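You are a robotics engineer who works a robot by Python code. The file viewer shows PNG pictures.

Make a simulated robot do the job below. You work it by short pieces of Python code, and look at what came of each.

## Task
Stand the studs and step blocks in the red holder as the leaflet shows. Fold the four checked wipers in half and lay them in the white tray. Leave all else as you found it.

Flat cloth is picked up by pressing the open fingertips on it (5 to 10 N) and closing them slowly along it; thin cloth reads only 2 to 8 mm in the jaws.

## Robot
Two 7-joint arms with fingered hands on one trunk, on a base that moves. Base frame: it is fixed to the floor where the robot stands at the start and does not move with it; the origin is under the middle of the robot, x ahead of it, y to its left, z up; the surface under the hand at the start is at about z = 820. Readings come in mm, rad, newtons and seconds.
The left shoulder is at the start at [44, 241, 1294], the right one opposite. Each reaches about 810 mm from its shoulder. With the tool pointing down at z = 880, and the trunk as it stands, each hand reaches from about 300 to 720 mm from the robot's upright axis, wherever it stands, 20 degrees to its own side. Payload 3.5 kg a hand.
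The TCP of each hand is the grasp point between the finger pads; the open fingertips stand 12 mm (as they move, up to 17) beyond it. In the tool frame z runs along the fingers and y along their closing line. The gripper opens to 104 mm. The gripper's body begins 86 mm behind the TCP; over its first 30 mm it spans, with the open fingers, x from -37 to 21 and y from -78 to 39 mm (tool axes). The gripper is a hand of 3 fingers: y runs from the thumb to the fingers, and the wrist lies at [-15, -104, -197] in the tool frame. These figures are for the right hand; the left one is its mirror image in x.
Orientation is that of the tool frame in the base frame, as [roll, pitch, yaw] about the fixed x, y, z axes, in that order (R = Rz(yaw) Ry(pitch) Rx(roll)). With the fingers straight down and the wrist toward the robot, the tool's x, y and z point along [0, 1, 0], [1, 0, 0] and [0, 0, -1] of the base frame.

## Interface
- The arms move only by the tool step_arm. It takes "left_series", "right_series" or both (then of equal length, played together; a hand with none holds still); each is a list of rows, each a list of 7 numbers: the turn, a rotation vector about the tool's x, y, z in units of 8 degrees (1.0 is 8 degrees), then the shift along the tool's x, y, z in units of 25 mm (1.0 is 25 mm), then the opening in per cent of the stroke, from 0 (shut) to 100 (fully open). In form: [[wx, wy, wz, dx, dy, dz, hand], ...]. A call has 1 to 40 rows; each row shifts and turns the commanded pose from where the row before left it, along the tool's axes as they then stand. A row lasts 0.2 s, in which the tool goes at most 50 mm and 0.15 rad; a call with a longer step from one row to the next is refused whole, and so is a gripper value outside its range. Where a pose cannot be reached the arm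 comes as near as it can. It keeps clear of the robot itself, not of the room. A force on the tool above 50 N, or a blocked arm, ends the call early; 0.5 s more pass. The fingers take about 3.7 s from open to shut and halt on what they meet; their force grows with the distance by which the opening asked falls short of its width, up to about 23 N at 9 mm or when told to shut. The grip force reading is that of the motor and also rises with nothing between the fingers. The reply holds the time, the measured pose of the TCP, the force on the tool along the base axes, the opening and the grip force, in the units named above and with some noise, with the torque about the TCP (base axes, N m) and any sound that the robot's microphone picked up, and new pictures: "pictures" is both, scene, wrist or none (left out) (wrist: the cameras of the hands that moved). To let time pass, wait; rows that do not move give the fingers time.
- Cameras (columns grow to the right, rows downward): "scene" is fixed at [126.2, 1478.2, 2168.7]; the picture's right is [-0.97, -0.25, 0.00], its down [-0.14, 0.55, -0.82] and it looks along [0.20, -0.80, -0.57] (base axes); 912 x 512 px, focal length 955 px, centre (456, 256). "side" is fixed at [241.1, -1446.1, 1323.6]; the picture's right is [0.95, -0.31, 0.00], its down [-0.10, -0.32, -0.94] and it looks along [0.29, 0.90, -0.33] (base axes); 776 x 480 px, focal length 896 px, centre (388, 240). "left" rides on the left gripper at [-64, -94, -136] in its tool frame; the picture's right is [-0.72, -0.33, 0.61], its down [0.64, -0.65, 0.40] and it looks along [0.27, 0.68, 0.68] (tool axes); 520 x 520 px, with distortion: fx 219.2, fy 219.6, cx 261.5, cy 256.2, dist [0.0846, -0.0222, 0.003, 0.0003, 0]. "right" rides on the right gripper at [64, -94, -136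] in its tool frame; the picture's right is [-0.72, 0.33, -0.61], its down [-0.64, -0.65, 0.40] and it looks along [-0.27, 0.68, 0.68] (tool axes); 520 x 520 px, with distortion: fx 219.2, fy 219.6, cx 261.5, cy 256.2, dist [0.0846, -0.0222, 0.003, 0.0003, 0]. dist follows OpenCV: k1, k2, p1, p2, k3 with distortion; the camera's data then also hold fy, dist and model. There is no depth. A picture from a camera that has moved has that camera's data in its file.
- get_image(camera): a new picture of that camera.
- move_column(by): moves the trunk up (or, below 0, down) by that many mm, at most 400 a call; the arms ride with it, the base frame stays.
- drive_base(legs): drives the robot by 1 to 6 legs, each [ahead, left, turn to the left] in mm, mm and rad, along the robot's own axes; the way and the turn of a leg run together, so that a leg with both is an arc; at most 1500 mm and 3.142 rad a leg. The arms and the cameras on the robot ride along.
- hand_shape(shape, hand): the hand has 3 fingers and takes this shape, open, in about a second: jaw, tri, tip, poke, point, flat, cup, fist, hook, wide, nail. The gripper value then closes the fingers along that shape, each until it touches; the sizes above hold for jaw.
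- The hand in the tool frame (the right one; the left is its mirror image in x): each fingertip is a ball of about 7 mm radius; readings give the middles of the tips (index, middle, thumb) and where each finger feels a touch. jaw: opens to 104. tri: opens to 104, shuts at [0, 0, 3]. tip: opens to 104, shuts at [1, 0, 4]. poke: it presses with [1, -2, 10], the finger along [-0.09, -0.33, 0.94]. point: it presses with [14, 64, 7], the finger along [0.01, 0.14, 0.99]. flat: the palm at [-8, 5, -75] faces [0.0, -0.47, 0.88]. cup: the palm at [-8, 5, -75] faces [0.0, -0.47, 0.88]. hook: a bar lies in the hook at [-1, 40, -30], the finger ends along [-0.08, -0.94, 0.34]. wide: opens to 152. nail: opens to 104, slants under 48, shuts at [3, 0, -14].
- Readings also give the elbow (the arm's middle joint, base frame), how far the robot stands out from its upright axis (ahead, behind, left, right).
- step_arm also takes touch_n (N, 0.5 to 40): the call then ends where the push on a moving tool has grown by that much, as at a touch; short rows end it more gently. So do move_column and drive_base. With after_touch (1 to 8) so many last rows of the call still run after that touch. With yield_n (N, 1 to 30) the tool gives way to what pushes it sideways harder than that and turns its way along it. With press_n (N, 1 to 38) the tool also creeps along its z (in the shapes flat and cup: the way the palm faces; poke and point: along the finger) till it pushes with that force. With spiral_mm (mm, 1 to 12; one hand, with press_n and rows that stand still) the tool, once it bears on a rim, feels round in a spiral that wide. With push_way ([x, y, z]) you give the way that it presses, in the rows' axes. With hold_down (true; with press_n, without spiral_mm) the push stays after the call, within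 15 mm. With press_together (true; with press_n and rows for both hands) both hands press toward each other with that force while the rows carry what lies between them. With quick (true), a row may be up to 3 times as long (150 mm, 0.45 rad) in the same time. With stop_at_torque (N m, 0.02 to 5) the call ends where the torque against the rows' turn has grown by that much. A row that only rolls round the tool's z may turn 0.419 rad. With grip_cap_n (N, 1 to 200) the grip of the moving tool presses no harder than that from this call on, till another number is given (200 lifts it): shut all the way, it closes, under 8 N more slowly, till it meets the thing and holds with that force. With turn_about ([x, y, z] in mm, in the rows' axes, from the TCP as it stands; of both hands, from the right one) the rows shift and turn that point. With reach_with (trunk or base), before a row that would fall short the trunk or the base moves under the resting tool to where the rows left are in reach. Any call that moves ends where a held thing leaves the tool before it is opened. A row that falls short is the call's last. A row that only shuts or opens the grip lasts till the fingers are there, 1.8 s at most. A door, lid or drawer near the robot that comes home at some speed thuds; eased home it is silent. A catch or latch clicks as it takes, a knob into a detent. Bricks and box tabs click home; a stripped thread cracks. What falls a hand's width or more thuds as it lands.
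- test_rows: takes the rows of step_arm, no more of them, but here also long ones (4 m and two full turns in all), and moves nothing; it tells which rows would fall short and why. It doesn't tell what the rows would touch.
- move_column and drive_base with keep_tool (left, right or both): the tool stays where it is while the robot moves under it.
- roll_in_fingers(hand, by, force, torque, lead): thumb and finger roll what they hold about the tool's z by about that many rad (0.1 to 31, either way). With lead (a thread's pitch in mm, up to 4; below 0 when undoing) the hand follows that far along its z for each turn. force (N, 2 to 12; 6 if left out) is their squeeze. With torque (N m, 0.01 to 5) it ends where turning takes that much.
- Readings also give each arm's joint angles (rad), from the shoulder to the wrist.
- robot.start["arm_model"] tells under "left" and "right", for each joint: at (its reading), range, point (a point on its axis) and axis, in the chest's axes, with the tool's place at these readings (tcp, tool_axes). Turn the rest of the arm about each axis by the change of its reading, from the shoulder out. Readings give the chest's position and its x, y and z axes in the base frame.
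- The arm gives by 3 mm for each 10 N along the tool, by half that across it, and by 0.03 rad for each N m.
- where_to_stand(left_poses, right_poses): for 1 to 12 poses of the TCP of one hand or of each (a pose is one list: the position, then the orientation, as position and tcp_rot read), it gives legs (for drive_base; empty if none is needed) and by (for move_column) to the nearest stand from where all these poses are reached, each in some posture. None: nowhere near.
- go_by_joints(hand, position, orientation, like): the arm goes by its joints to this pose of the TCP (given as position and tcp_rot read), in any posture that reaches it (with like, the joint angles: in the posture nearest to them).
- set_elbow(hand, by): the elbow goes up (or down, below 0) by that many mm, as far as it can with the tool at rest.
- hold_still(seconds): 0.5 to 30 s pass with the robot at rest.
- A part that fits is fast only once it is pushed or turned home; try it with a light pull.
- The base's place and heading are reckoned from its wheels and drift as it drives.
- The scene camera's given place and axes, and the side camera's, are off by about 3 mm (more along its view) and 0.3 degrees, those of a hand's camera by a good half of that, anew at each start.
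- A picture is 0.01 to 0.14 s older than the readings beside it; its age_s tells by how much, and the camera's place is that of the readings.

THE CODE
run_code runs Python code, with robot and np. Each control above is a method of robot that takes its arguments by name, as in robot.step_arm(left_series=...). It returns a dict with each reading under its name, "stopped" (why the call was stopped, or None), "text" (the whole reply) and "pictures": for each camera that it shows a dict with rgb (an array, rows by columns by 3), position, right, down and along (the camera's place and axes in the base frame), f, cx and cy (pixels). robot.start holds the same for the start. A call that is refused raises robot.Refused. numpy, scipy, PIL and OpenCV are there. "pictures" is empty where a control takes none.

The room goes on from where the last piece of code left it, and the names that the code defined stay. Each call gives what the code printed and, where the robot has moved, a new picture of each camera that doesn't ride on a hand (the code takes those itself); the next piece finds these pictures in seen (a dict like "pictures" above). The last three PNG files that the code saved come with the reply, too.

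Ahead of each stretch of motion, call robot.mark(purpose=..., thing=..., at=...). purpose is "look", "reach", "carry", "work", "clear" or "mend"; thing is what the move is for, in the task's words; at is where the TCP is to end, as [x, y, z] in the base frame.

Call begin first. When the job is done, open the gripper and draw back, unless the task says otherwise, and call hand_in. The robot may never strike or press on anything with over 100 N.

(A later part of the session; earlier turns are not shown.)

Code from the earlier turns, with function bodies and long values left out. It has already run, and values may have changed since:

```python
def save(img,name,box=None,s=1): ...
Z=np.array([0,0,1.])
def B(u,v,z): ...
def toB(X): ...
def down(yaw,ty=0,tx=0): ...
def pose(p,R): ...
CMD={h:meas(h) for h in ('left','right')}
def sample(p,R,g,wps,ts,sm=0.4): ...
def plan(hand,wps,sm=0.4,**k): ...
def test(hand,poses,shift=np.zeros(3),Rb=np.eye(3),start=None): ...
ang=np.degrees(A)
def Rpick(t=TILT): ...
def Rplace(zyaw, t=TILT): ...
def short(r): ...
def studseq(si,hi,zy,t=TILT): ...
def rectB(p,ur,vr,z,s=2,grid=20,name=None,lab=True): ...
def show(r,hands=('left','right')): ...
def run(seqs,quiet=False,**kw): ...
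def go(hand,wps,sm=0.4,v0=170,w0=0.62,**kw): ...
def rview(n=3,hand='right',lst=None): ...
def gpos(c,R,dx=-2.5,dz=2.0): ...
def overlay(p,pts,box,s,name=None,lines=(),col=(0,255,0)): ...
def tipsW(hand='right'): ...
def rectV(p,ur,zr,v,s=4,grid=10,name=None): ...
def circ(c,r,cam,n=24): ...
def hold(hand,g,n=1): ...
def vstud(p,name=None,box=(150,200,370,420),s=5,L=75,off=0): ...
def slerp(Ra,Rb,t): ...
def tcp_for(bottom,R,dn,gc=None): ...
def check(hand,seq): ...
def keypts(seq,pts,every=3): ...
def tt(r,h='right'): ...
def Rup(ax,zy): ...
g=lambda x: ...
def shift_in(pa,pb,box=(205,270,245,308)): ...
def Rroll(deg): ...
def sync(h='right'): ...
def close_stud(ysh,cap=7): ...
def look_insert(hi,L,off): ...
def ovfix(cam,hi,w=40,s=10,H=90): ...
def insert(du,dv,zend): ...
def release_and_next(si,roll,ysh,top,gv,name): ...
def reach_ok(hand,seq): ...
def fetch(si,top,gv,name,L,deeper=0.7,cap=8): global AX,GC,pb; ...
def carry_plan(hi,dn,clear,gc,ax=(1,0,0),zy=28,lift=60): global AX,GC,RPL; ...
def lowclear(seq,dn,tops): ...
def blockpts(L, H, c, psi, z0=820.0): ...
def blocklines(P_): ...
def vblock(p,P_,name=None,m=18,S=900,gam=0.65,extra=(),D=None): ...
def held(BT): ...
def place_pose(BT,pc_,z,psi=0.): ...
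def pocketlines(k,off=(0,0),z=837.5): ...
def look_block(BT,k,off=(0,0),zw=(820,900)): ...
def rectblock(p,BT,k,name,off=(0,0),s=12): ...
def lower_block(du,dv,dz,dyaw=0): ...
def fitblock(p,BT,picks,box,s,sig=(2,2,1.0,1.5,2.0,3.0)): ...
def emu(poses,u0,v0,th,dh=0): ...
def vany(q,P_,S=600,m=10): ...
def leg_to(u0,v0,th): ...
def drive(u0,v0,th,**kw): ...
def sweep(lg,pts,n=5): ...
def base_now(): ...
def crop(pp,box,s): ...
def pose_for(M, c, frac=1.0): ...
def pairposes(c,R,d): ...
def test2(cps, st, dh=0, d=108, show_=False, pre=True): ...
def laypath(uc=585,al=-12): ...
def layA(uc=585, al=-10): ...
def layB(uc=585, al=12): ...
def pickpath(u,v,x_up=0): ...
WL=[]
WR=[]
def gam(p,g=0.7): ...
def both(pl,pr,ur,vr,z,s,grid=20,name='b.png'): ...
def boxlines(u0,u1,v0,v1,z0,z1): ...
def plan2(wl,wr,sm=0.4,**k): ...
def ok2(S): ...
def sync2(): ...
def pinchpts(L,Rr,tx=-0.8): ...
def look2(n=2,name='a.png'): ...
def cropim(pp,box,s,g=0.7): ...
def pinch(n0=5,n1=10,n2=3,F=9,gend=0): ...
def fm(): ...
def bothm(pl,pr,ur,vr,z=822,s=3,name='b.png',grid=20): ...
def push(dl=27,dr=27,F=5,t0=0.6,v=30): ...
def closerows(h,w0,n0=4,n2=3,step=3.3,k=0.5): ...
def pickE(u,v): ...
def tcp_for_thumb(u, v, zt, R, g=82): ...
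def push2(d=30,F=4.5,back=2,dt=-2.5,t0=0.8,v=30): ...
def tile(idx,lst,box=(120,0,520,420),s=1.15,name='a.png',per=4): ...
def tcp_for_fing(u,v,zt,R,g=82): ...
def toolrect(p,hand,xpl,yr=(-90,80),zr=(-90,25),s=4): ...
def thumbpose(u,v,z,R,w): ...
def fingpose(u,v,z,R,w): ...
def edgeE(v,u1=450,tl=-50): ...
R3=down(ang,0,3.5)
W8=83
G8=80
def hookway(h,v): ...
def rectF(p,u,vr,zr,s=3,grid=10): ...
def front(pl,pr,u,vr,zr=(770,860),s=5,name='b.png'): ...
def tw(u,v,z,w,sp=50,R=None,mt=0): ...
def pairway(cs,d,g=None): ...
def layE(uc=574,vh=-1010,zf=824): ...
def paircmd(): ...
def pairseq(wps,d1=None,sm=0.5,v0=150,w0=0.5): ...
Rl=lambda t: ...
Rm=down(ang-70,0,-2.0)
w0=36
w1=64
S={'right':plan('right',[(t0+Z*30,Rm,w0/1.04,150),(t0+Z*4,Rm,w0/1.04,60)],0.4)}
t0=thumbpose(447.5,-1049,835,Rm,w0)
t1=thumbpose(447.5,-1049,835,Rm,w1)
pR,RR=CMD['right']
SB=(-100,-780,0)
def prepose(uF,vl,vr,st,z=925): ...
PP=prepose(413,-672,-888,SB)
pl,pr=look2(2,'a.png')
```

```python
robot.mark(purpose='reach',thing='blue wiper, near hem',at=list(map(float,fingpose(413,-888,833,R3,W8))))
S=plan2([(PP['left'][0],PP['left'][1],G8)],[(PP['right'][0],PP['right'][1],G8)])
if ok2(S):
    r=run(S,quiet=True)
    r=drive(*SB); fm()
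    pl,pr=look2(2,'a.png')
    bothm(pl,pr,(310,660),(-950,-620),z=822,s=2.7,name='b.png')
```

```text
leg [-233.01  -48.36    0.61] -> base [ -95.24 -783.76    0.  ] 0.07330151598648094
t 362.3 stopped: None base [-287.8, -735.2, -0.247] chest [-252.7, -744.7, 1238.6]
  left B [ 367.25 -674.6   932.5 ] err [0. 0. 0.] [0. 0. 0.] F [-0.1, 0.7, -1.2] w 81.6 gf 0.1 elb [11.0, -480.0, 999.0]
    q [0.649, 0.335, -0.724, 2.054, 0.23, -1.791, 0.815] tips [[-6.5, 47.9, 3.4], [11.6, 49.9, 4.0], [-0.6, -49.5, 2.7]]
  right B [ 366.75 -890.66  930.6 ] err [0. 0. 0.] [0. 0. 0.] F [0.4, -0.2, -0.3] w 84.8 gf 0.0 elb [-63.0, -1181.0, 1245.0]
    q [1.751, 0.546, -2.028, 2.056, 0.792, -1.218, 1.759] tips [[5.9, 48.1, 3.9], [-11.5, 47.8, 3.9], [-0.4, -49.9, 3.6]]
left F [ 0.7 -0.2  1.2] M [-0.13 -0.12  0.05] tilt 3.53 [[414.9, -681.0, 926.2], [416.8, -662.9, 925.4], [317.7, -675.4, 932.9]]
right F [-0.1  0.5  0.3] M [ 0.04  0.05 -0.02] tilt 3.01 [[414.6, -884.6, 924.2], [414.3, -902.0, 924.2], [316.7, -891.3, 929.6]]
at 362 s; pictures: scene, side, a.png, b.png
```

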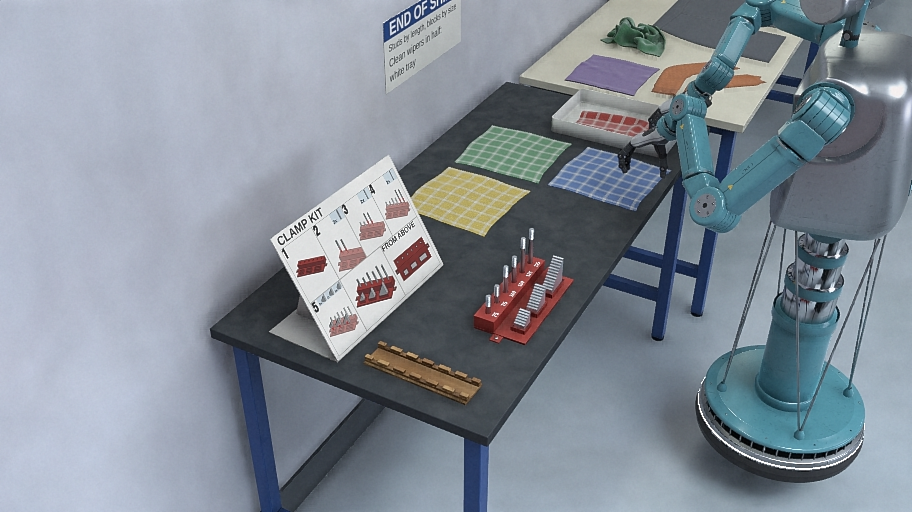

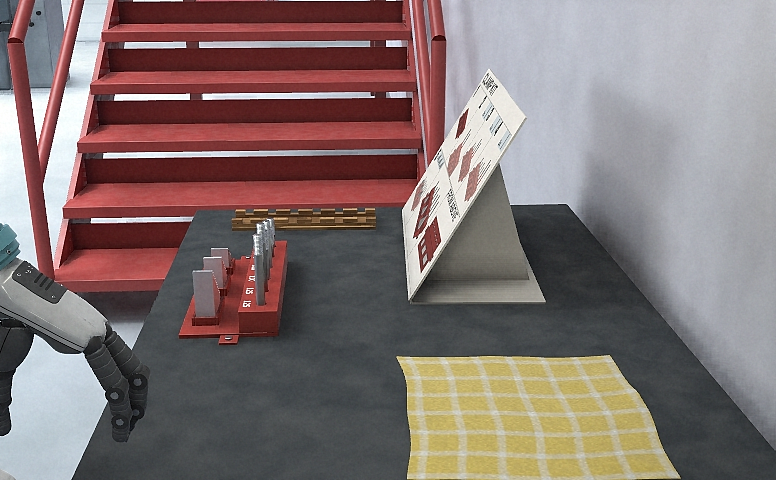

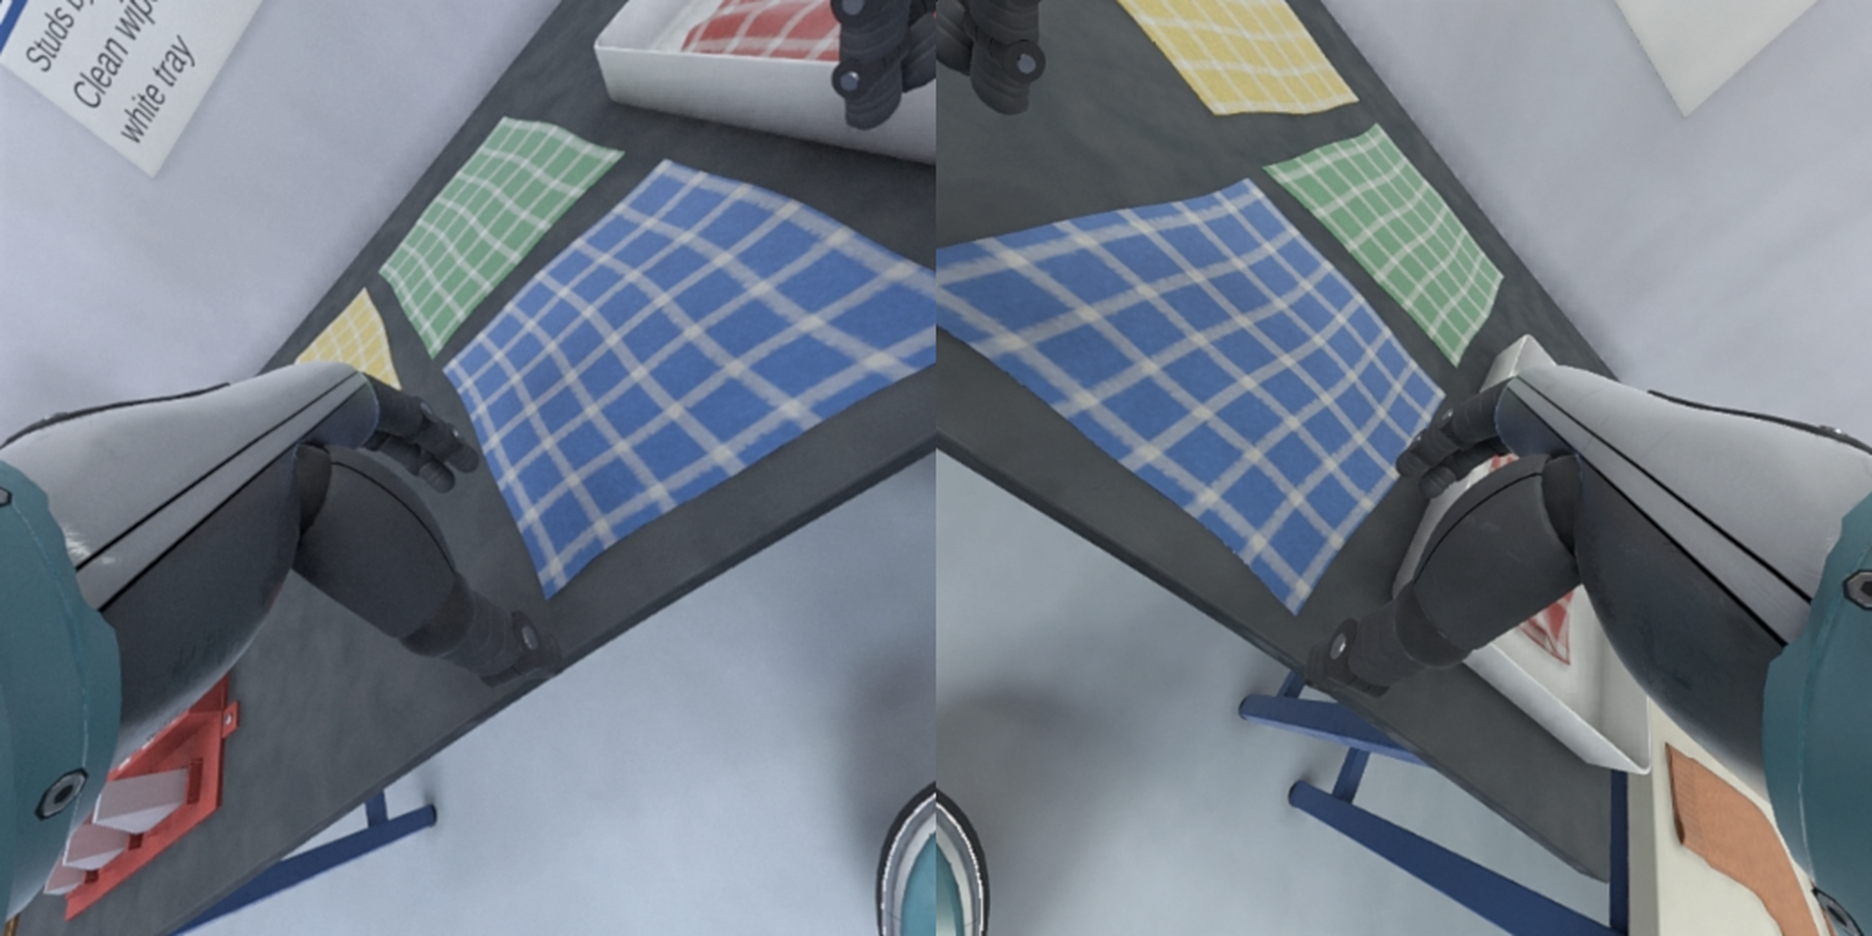

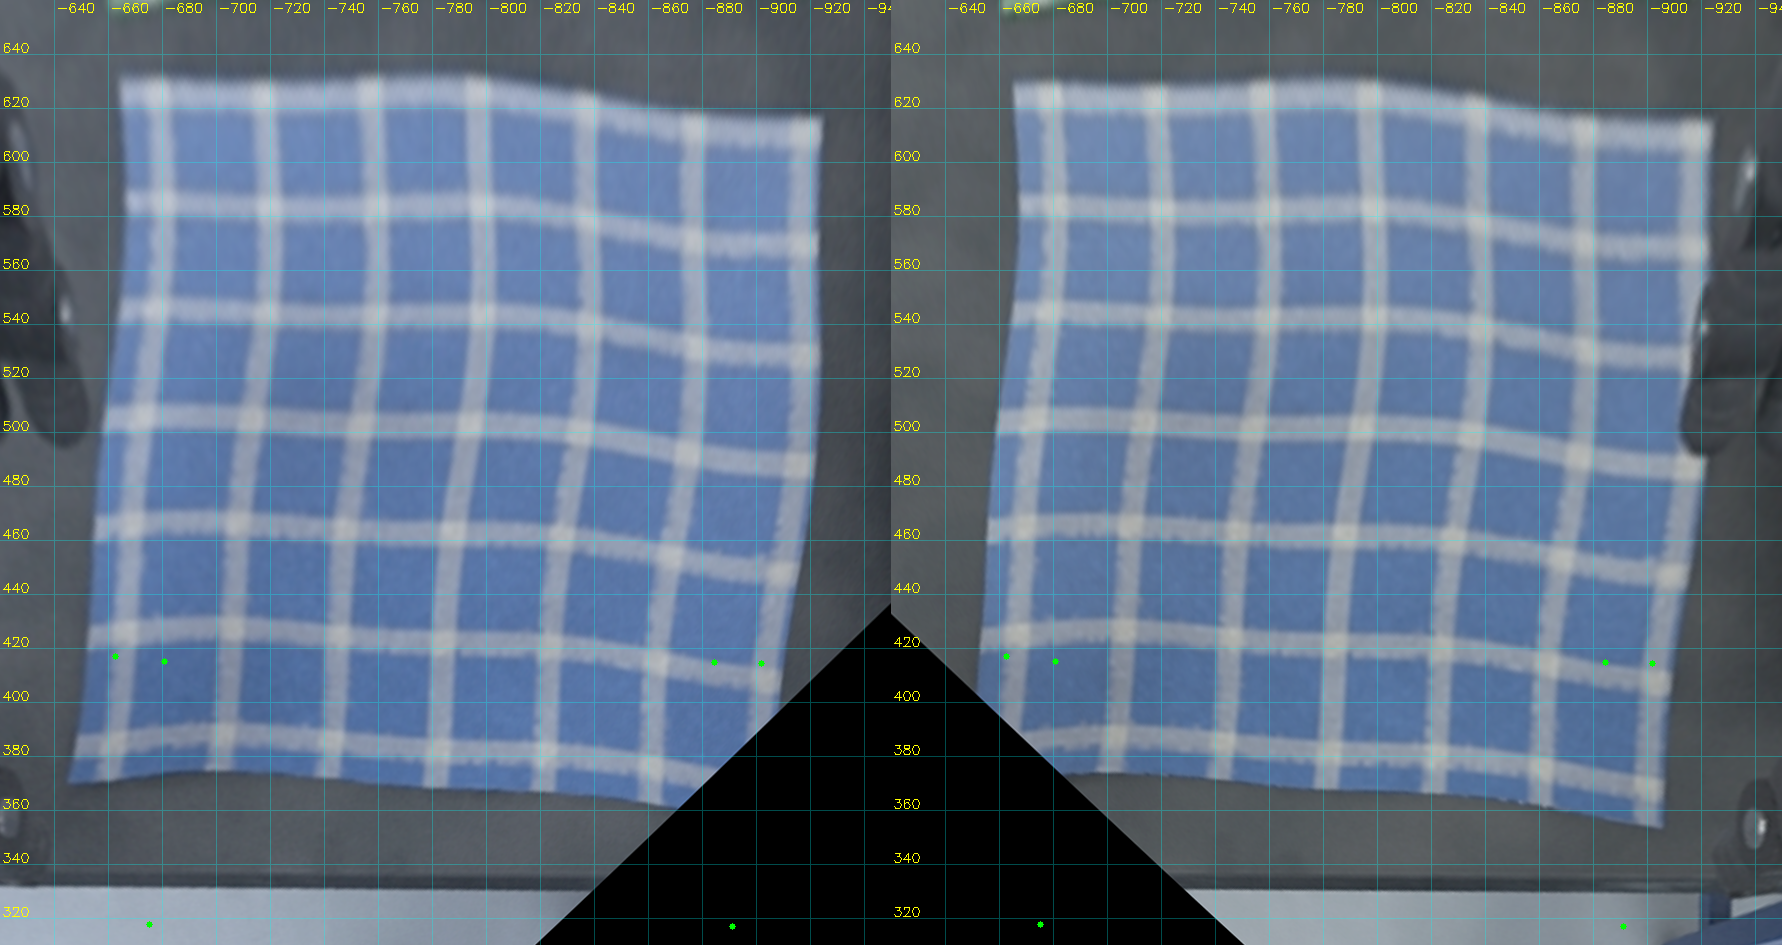

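```python
def landdrag(L0,R0,L1,R1,sp=55,via=25):
    tl=fingpose(*L0,832.0,R3,W8); tr=fingpose(*R0,832.0,R3,W8)
    el=fingpose(*L1,832.0,R3,W8); er=fingpose(*R1,832.0,R3,W8)
    S=plan2([(tl+Z*via,R3,G8,130),(tl,R3,G8,45)],[(tr+Z*via,R3,G8,130),(tr,R3,G8,45)],sm=0.3)
    D=lambda: plan2([(tl,R3,None,50,0.8),(el,R3,None,sp)],[(tr,R3,None,50,0.8),(er,R3,None,sp)],sm=0.3)
    return S,D,er
S,D,er=landdrag((414,-673),(400,-884),(347,-673),(347,-884.5))
if ok2(S):
    r=run(S,quiet=True); fm()
    robot.mark(purpose='work',thing='blue wiper, slide the hem over the bench edge',at=list(map(float,er)))
    S=D()
    if ok2(S):
        r=run(S,press_n=4.5); fm()
        pl,pr=look2(3,'a.png')
        bothm(pl,pr,(280,420),(-930,-630),z=822,s=3,name='b.png')
```

```text
left F [0.2 0.3 0.6] M [-0.03 -0.03  0.01] tilt 3.59 [[413.2, -679.6, 832.4], [415.1, -661.5, 831.6], [316.0, -674.0, 839.2]]
right F [-0.3  0.3  0.2] M [ 0.03  0.06 -0.05] tilt 3.41 [[399.2, -878.5, 832.2], [398.8, -895.9, 832.1], [301.4, -884.6, 838.3]]
t 367.0 stopped: None base [-288.2, -735.2, -0.247] chest [-252.8, -744.9, 1239.1]
  left B [ 301.03 -673.28  835.1 ] err [ 2.04 -0.82 -4.05] [-0.89  0.11 -0.14] F [4.0, -0.8, 4.6] w 81.9 gf 0.1 elb [-65.0, -437.0, 966.0]
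    q [0.342, 0.421, -0.831, 2.11, -0.003, -1.564, 0.908] tips [[-6.5, 47.9, 3.4], [11.6, 49.9, 4.0], [-0.6, -49.5, 2.7]]
  right B [ 300.69 -884.34  834.8 ] err [ 1.82 -0.31 -4.35] [-0.6  -0.13 -0.25] F [3.5, -0.6, 3.6] w 83.8 gf 0.0 elb [-64.0, -1168.0, 1166.0]
    q [1.466, 0.497, -2.107, 2.094, 0.45, -1.321, 1.967] tips [[5.9, 48.1, 3.9], [-11.0, 46.6, 3.9], [-0.4, -49.9, 3.6]]
  > left joints allow a turn about the tool's z of: [4.189, -0.873]
  > right joints allow a turn about the tool's z of: [1.571, -1.222]
left F [ 0.2  3.9 -4.8] M [-0.25  0.    0.08] tilt 2.61 [[348.7, -679.7, 829.5], [350.7, -661.5, 828.9], [251.5, -674.0, 834.7]]
right F [ 0.3  3.4 -3.8] M [-0.09 -0.05 -0.04] tilt 2.9 [[348.5, -878.2, 828.5], [347.1, -895.2, 828.6], [250.7, -885.0, 833.7]]
at 367 s; pictures: scene, side, a.png, b.png
```

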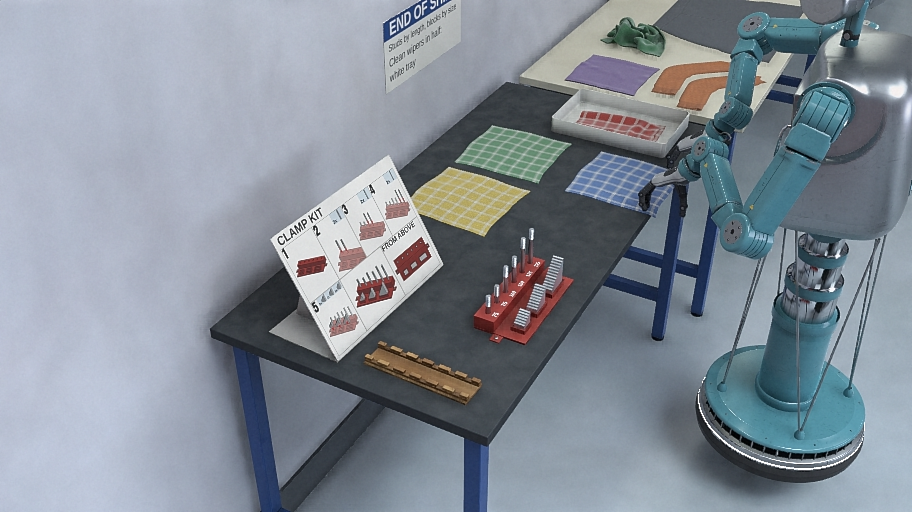

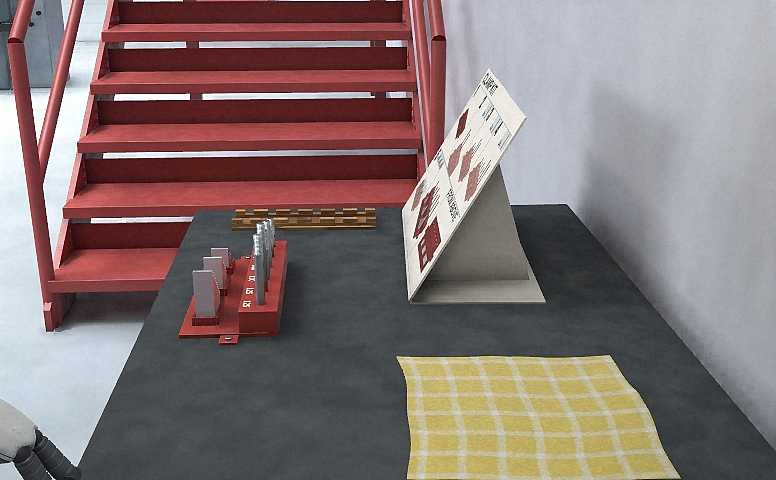

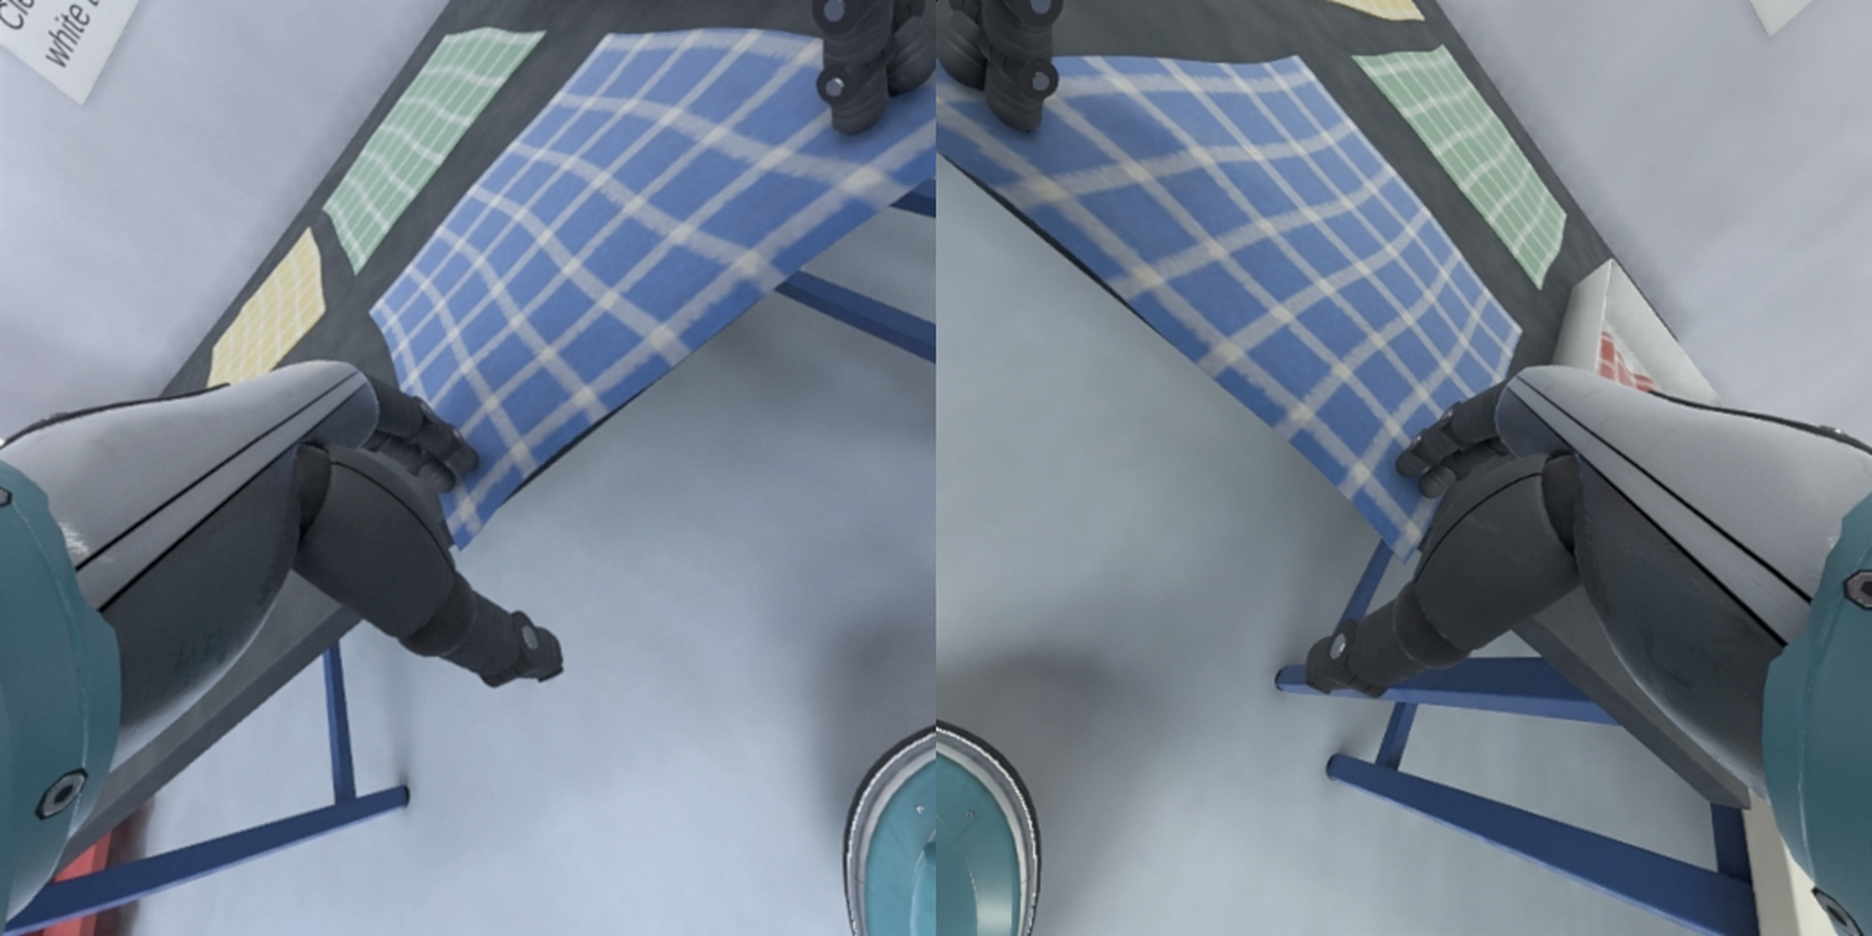

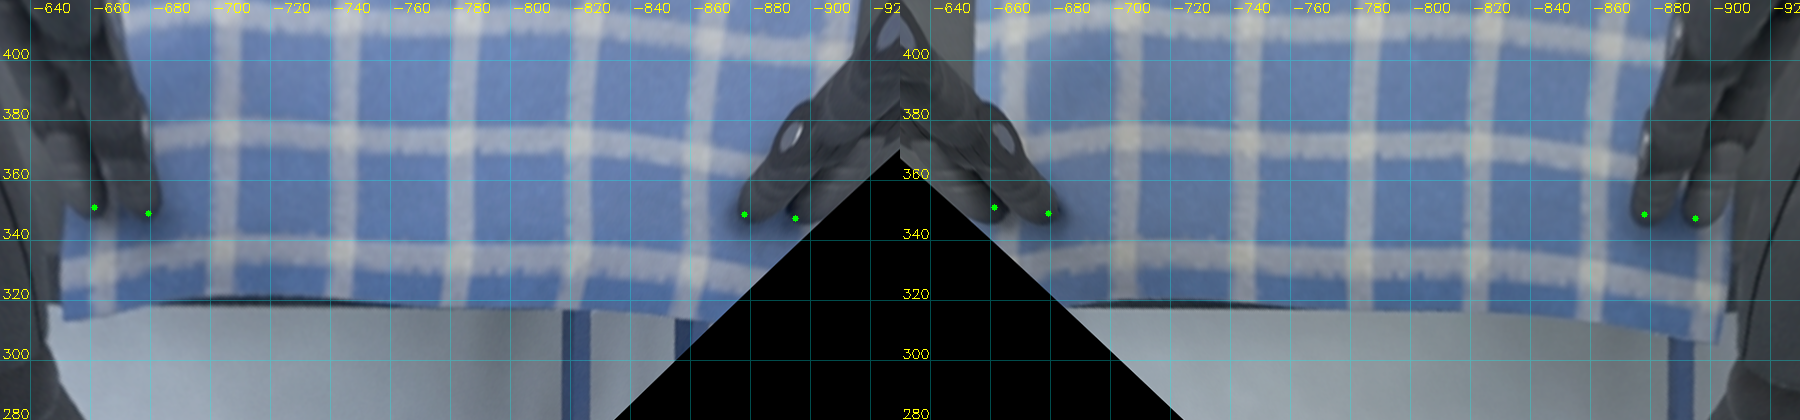

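```python
r=push(9,3.5,F=4.5,t0=0.1,v=25)
pl,pr=look2(3,'a.png')
bothm(pl,pr,(280,420),(-930,-630),z=822,s=3,name='b.png')
TOP=(pl,pr)
sync2()
def hookway(h,v,uf=341):
    p_,R_=CMD[h]; f0=toB(tipsW(h)[0])
    w=[]
    for a,tl_,wd in ((0.0,2,80),(0.3,-16,70),(0.65,-37,60),(1,-58,50)):
        R=down(ang,0,tl_); vv=toB(p_)[1]+(v-toB(p_)[1])*a
        w.append((fingpose(f0[0]+(uf-f0[0])*a,vv,839.5,R,wd),R,wd/1.04,60))
    return w
S=plan2(hookway('left',-673),hookway('right',-882)); print(ok2(S))
```

```text
t 368.3 stopped: None base [-288.2, -735.2, -0.247] chest [-252.9, -744.8, 1239.1]
  left B [ 291.11 -673.67  834.5 ] err [-0.98 -0.12 -0.6 ] [0.17 0.   0.  ] F [3.3, -1.5, 3.7] w 81.3 gf 0.0 elb [-70.0, -434.0, 965.0]
    q [0.321, 0.428, -0.84, 2.136, -0.019, -1.574, 0.918] tips [[-6.5, 47.9, 3.4], [11.1, 48.0, 2.8], [-0.6, -49.5, 2.7]]
  right B [ 296.88 -883.98  835.2 ] err [-0.21  0.44  0.4 ] [-0.17 -0.01 -0.11] F [2.8, -0.6, 3.9] w 85.8 gf 0.0 elb [-65.0, -1168.0, 1164.0]
    q [1.461, 0.499, -2.108, 2.108, 0.44, -1.335, 1.974] tips [[5.9, 48.1, 3.9], [-10.5, 50.8, 4.6], [-0.4, -49.9, 3.6]]
  > left joints allow a turn about the tool's z of: [4.363, -0.873]
  > right joints allow a turn about the tool's z of: [1.571, -1.222]
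left F [-0.6  3.4 -3.9] M [-0.22  0.07  0.04] tilt 2.78 [[338.8, -680.0, 828.8], [338.9, -662.4, 829.4], [241.5, -674.4, 834.2]]
right F [ 0.1  2.7 -4. ] M [-0.19 -0.01 -0.07] tilt 2.73 [[344.7, -877.8, 829.0], [347.5, -894.2, 828.2], [246.9, -884.7, 834.0]]
True
at 369 s; pictures: scene, side, a.png, b.png
```

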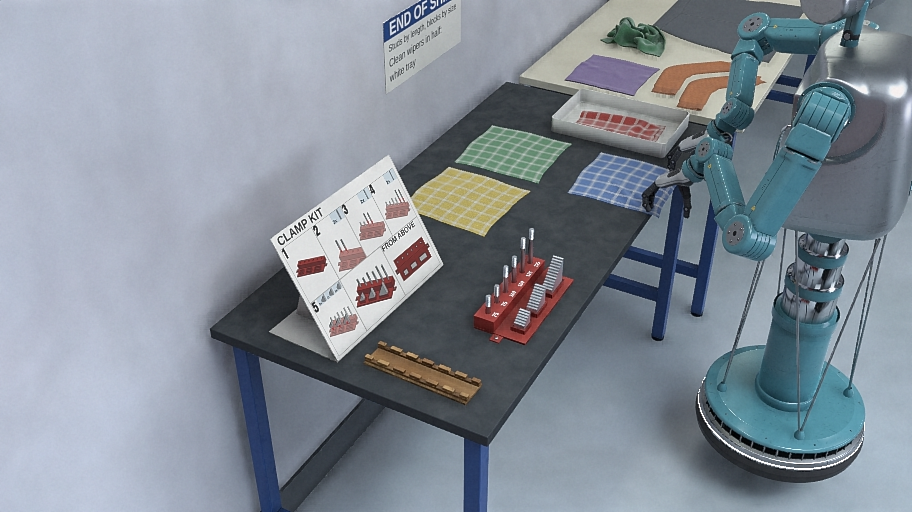

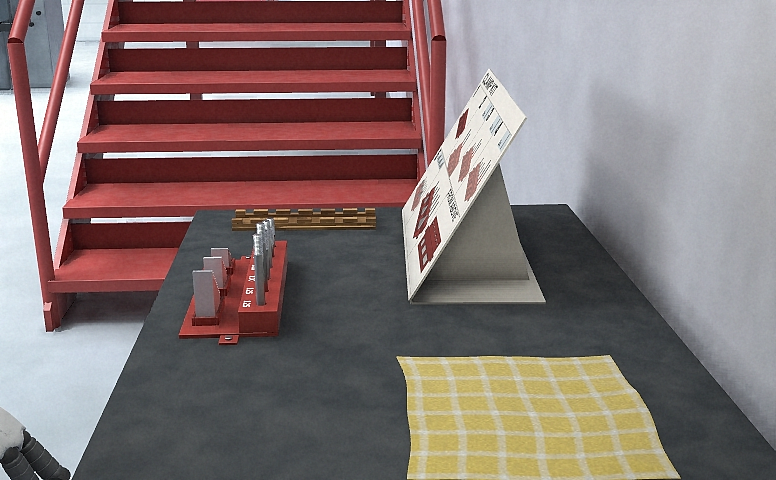

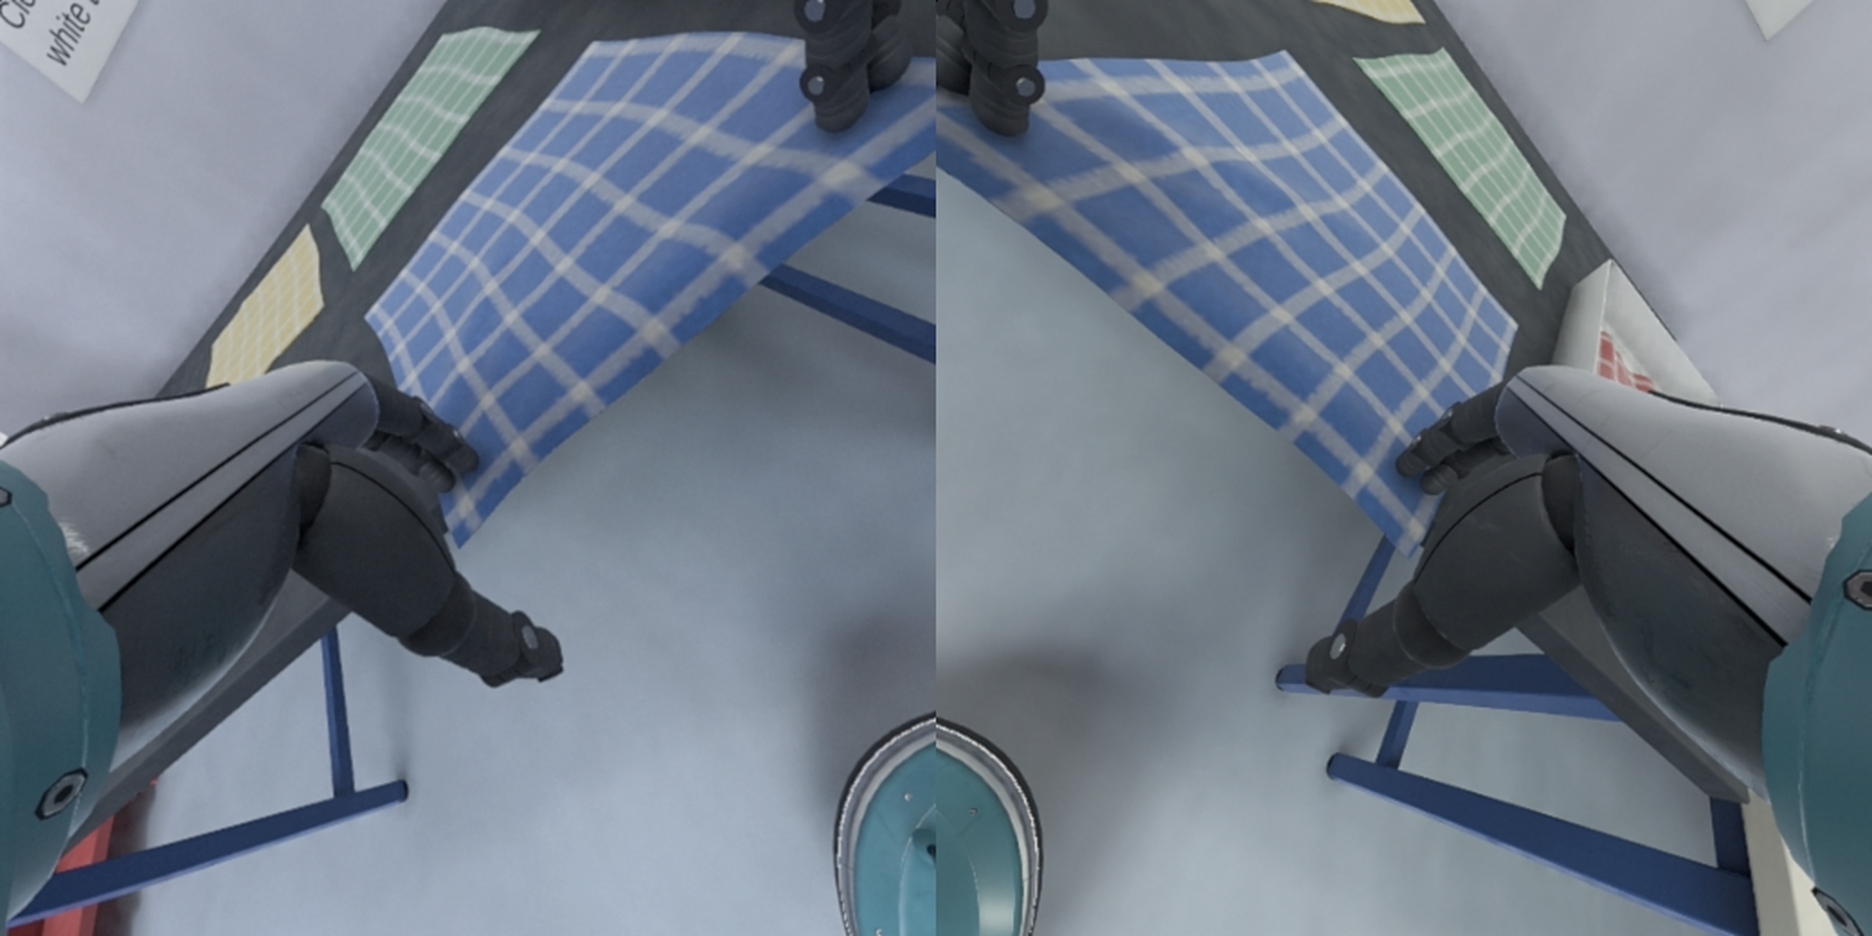

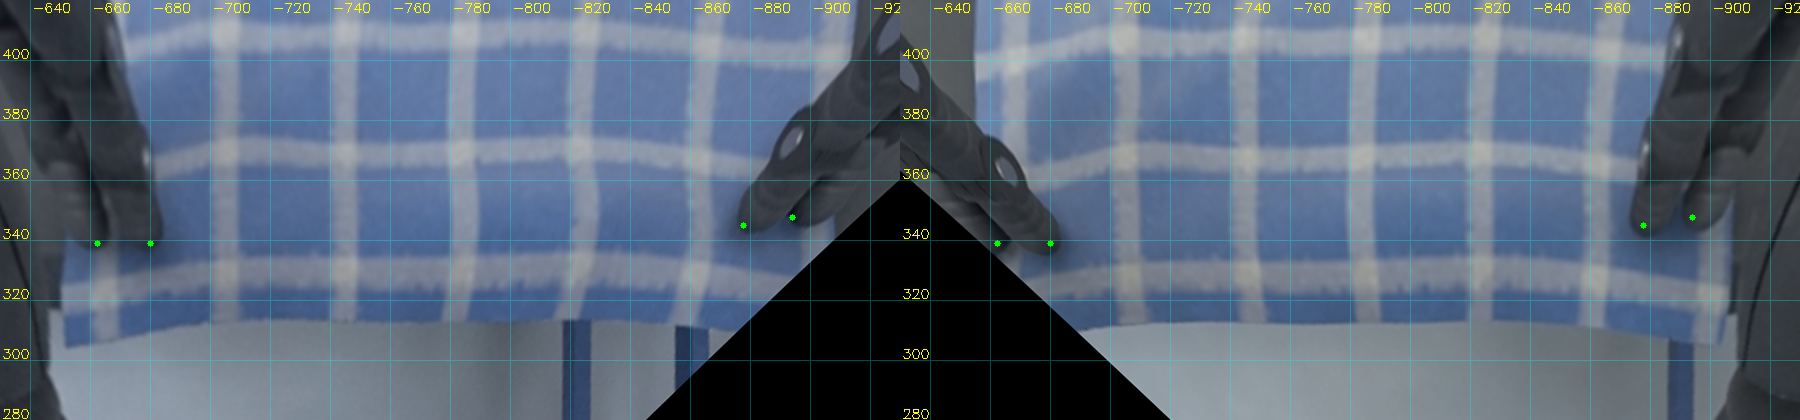

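```python
wl,wr=hookway('left',-673),hookway('right',-883)
robot.mark(purpose='reach',thing='blue wiper, overhanging corners',at=list(map(float,wr[-1][0])))
S=plan2(wl,wr)
r=run(S); fm()
pl,pr=look2(3,'a.png')
front(pl,pr,316,(-930,-630))
```

```text
t 371.6 stopped: None base [-288.2, -735.1, -0.247] chest [-252.6, -744.8, 1238.2]
  left B [ 317.52 -672.34  812.1 ] err [-2.71  1.38 -2.49] [ 0.9  -0.2  -0.14] F [2.7, 3.8, 1.3] w 49.6 gf 0.0 elb [-141.0, -417.0, 952.0]
    q [0.08, 0.438, -1.087, 1.625, -1.641, -1.121, 1.997] tips [[-6.3, 32.0, 3.8], [10.9, 32.2, 3.8], [0.2, -33.6, 3.1]]
  right B [ 318.03 -883.9   811.8 ] err [-2.6  -0.26 -2.79] [ 0.67 -0.32  0.41] F [-1.0, 2.3, -1.1] w 49.6 gf 0.1 elb [-152.0, -1113.0, 1002.0]
    q [0.775, 0.389, -2.07, 1.599, -1.009, -1.805, 2.142] tips [[6.0, 32.4, 3.8], [-10.6, 31.1, 4.0], [-0.6, -33.5, 3.1]]
  > left joints allow a turn about the tool's z of: [4.887, -1.396]
  > right joints allow a turn about the tool's z of: [1.92, -4.887]
left F [4.4 2.  0.7] M [ 0.2  -0.58  0.37] tilt -57.1 [[338.1, -678.6, 836.9], [338.2, -661.4, 837.0], [301.9, -672.2, 782.2]]
right F [ 2.  -1.8 -0.7] M [-0.15 -0.23  0.03] tilt -57.33 [[338.8, -878.2, 837.0], [338.1, -894.7, 835.8], [302.5, -884.3, 781.9]]
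at 372 s; pictures: scene, side, a.png, b.png
```

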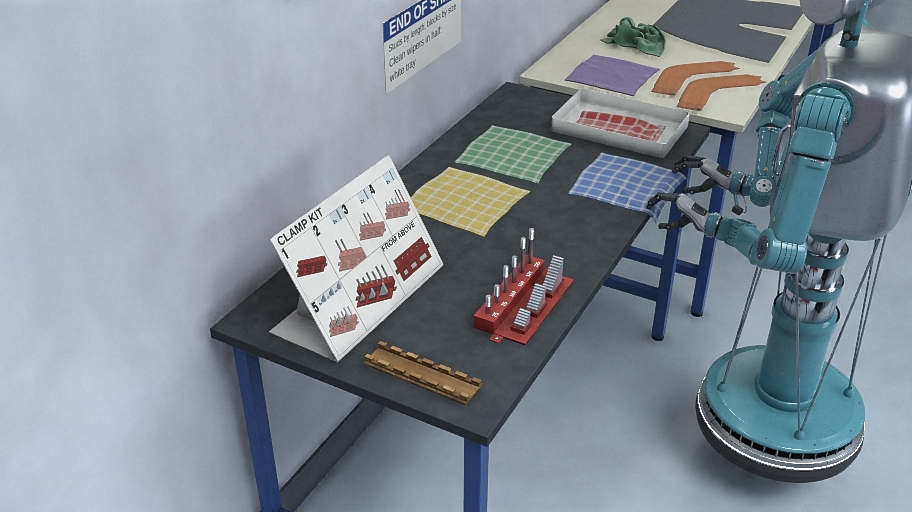

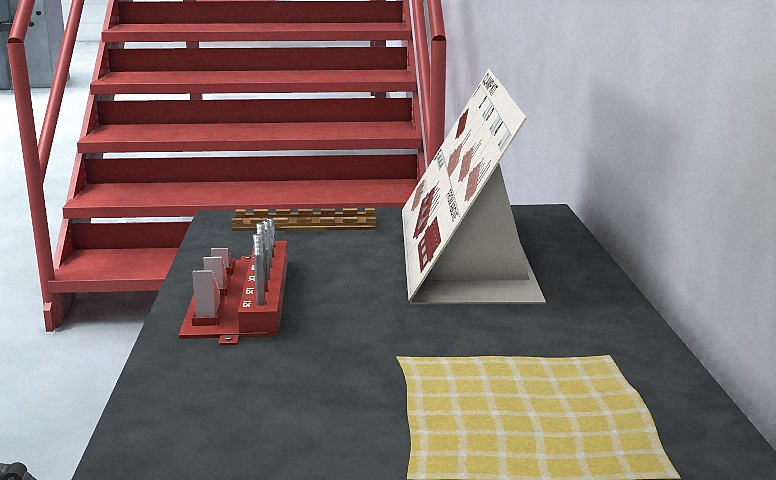

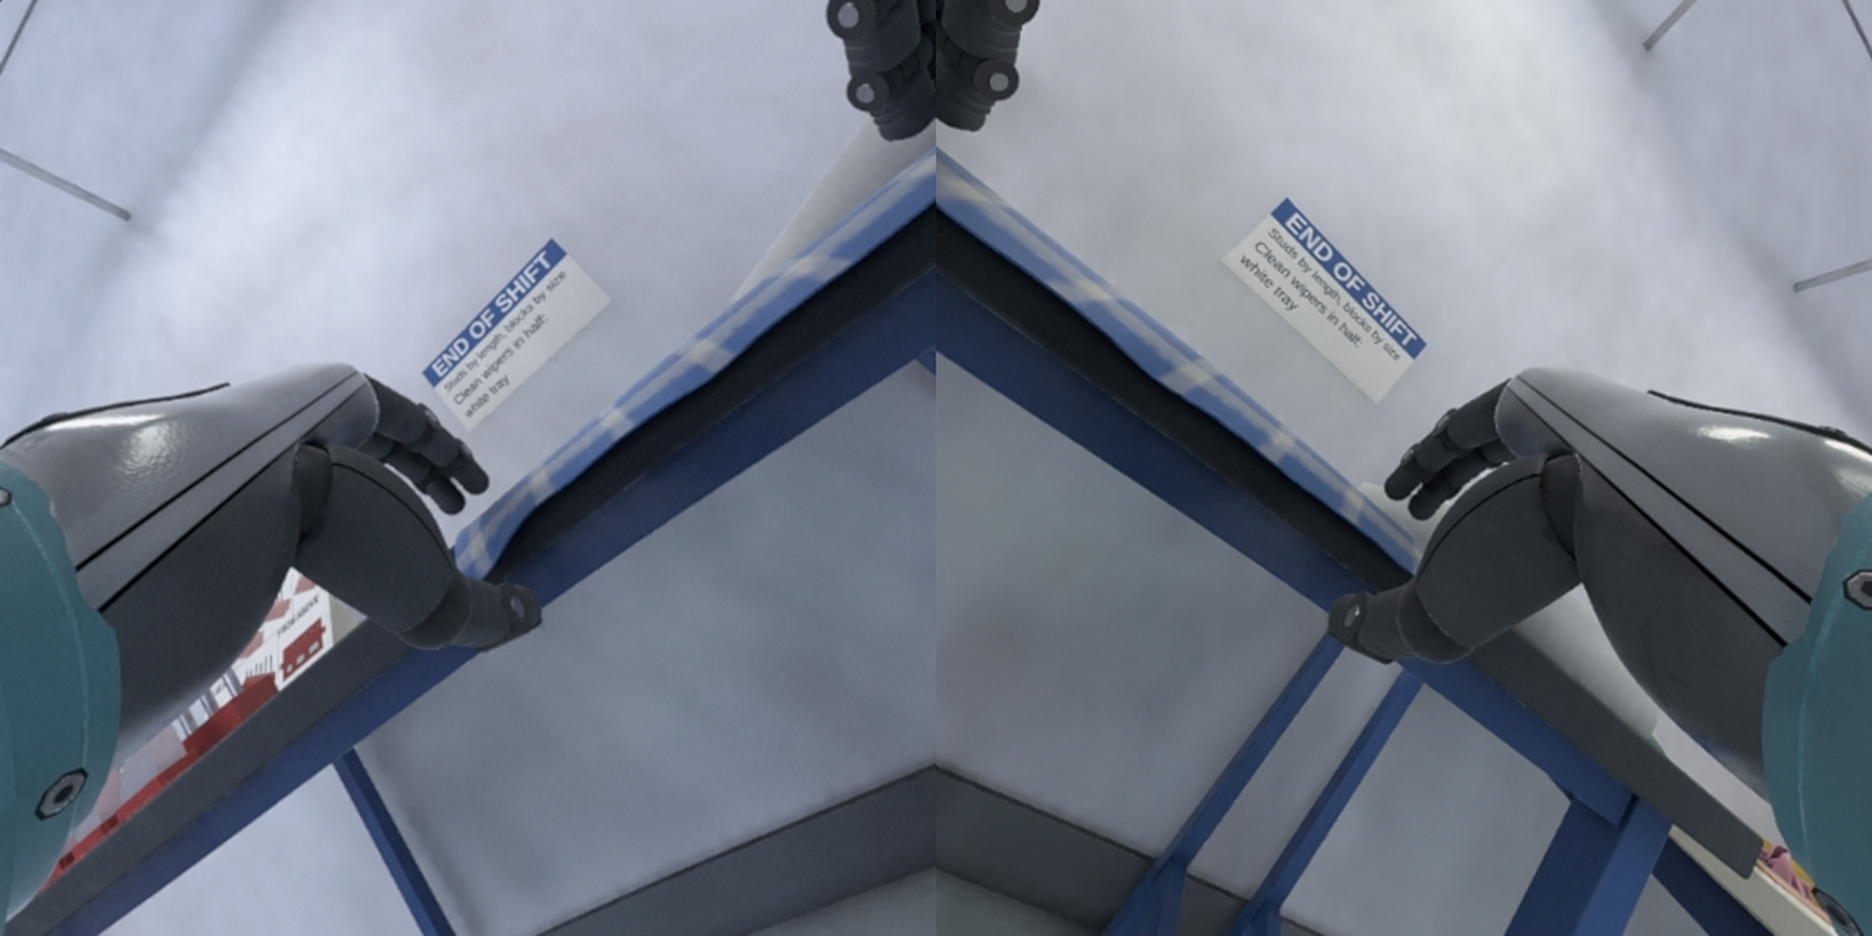

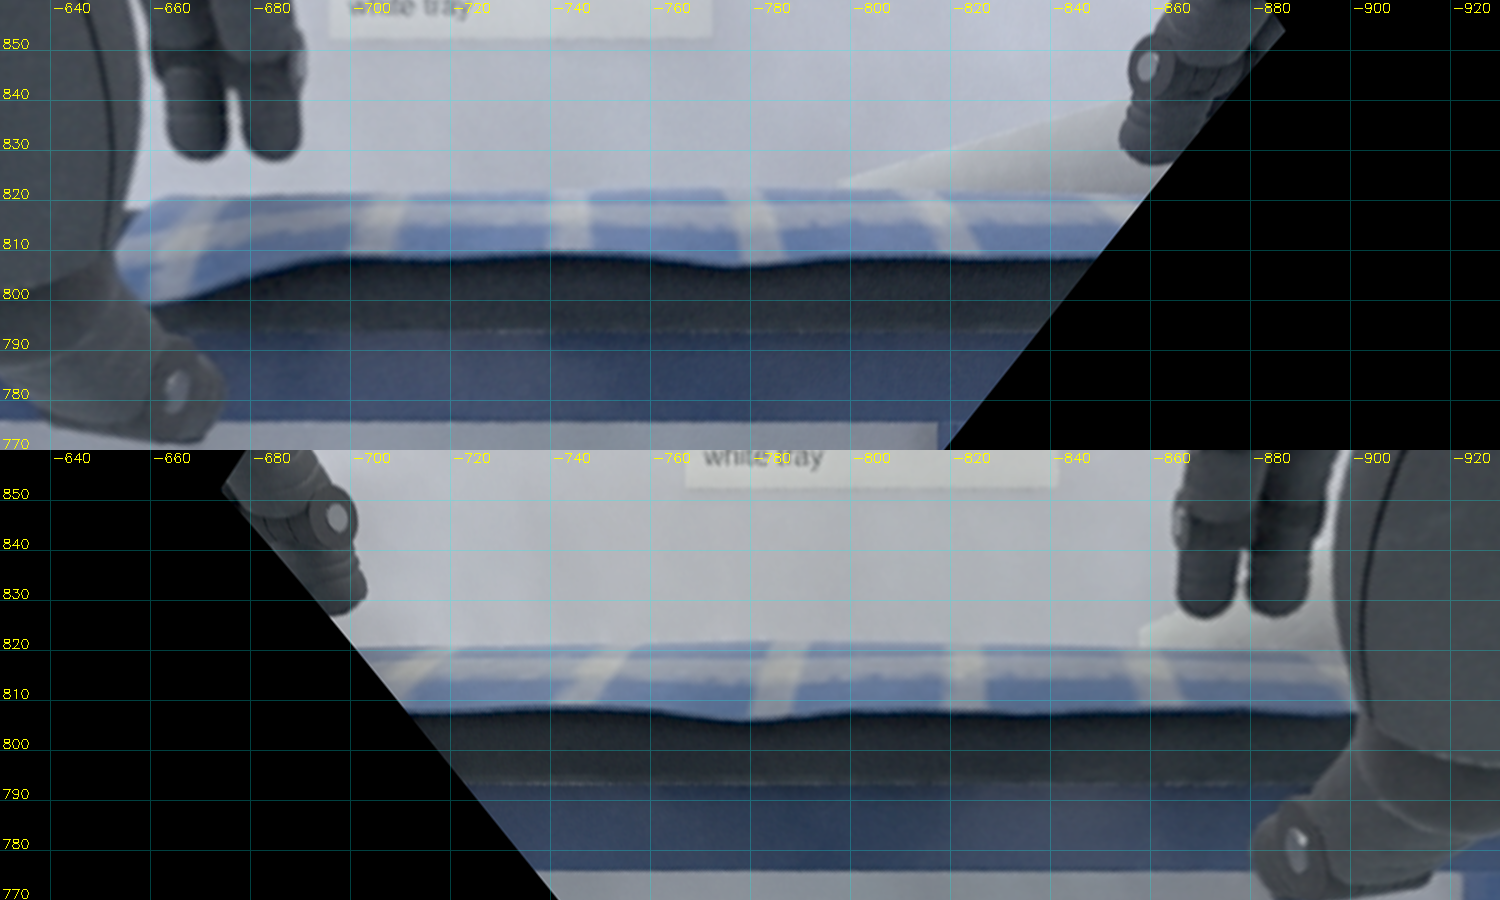

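```python
sync2()
def hook(v,uf,zh,uh):
    # uf: bench face, (uh,zh): drooping hem
    ui=uf-12; z0=zh-16; out=min(7,max(0,(815-zh)*0.45))
    return [tw(ui-8,v,z0-1,50),tw(ui,v,z0,50),tw(ui,v,zh-7,46),tw(ui-out*0.7,v,(zh-7+815)/2,40),tw(ui-out,v,815,34),tw(ui-1,v,821,30)]
wl=hook(-673,337,802,320); wr=hook(-883,337,807,318)
S=plan2(wl,wr,sm=0.2)
if ok2(S):
    r=run(S); fm()
    pl,pr=look2(3,'a.png')
    front(pl,pr,316,(-930,-630))
```

```text
t 373.5 stopped: None base [-288.2, -735.1, -0.247] chest [-252.8, -744.7, 1238.8]
  left B [ 334.67 -672.77  842.2 ] err [0.88 0.01 0.21] [0.1  0.03 0.32] F [1.6, 4.8, 0.2] w 30.4 gf 0.0 elb [-134.0, -414.0, 955.0]
    q [0.099, 0.454, -1.052, 1.717, -1.587, -1.082, 1.899] tips [[-6.7, 21.6, 3.9], [10.8, 22.3, 3.6], [0.1, -21.6, 4.0]]
  right B [ 333.91 -883.42  842.  ] err [-0.01 -0.43  0.01] [-0.02  0.09 -0.12] F [-1.0, 2.8, -1.8] w 31.0 gf 0.0 elb [-158.0, -1130.0, 1010.0]
    q [0.778, 0.457, -1.969, 1.7, -1.063, -1.73, 2.047] tips [[5.1, 21.0, 3.6], [-11.0, 23.4, 3.9], [0.1, -22.7, 3.5]]
  > left joints allow a turn about the tool's z of: [4.887, -1.222]
  > right joints allow a turn about the tool's z of: [2.094, -4.887]
left F [5.  0.3 0.2] M [ 0.03 -0.67  0.38] tilt -57.9 [[349.4, -679.6, 858.4], [349.6, -662.1, 859.2], [326.6, -672.5, 821.8]]
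right F [ 2.5 -2.4 -0.5] M [-0.25 -0.3   0.08] tilt -58.02 [[348.1, -878.3, 857.9], [349.6, -894.4, 859.8], [324.9, -883.4, 820.9]]
at 374 s; pictures: scene, side, a.png, b.png
```

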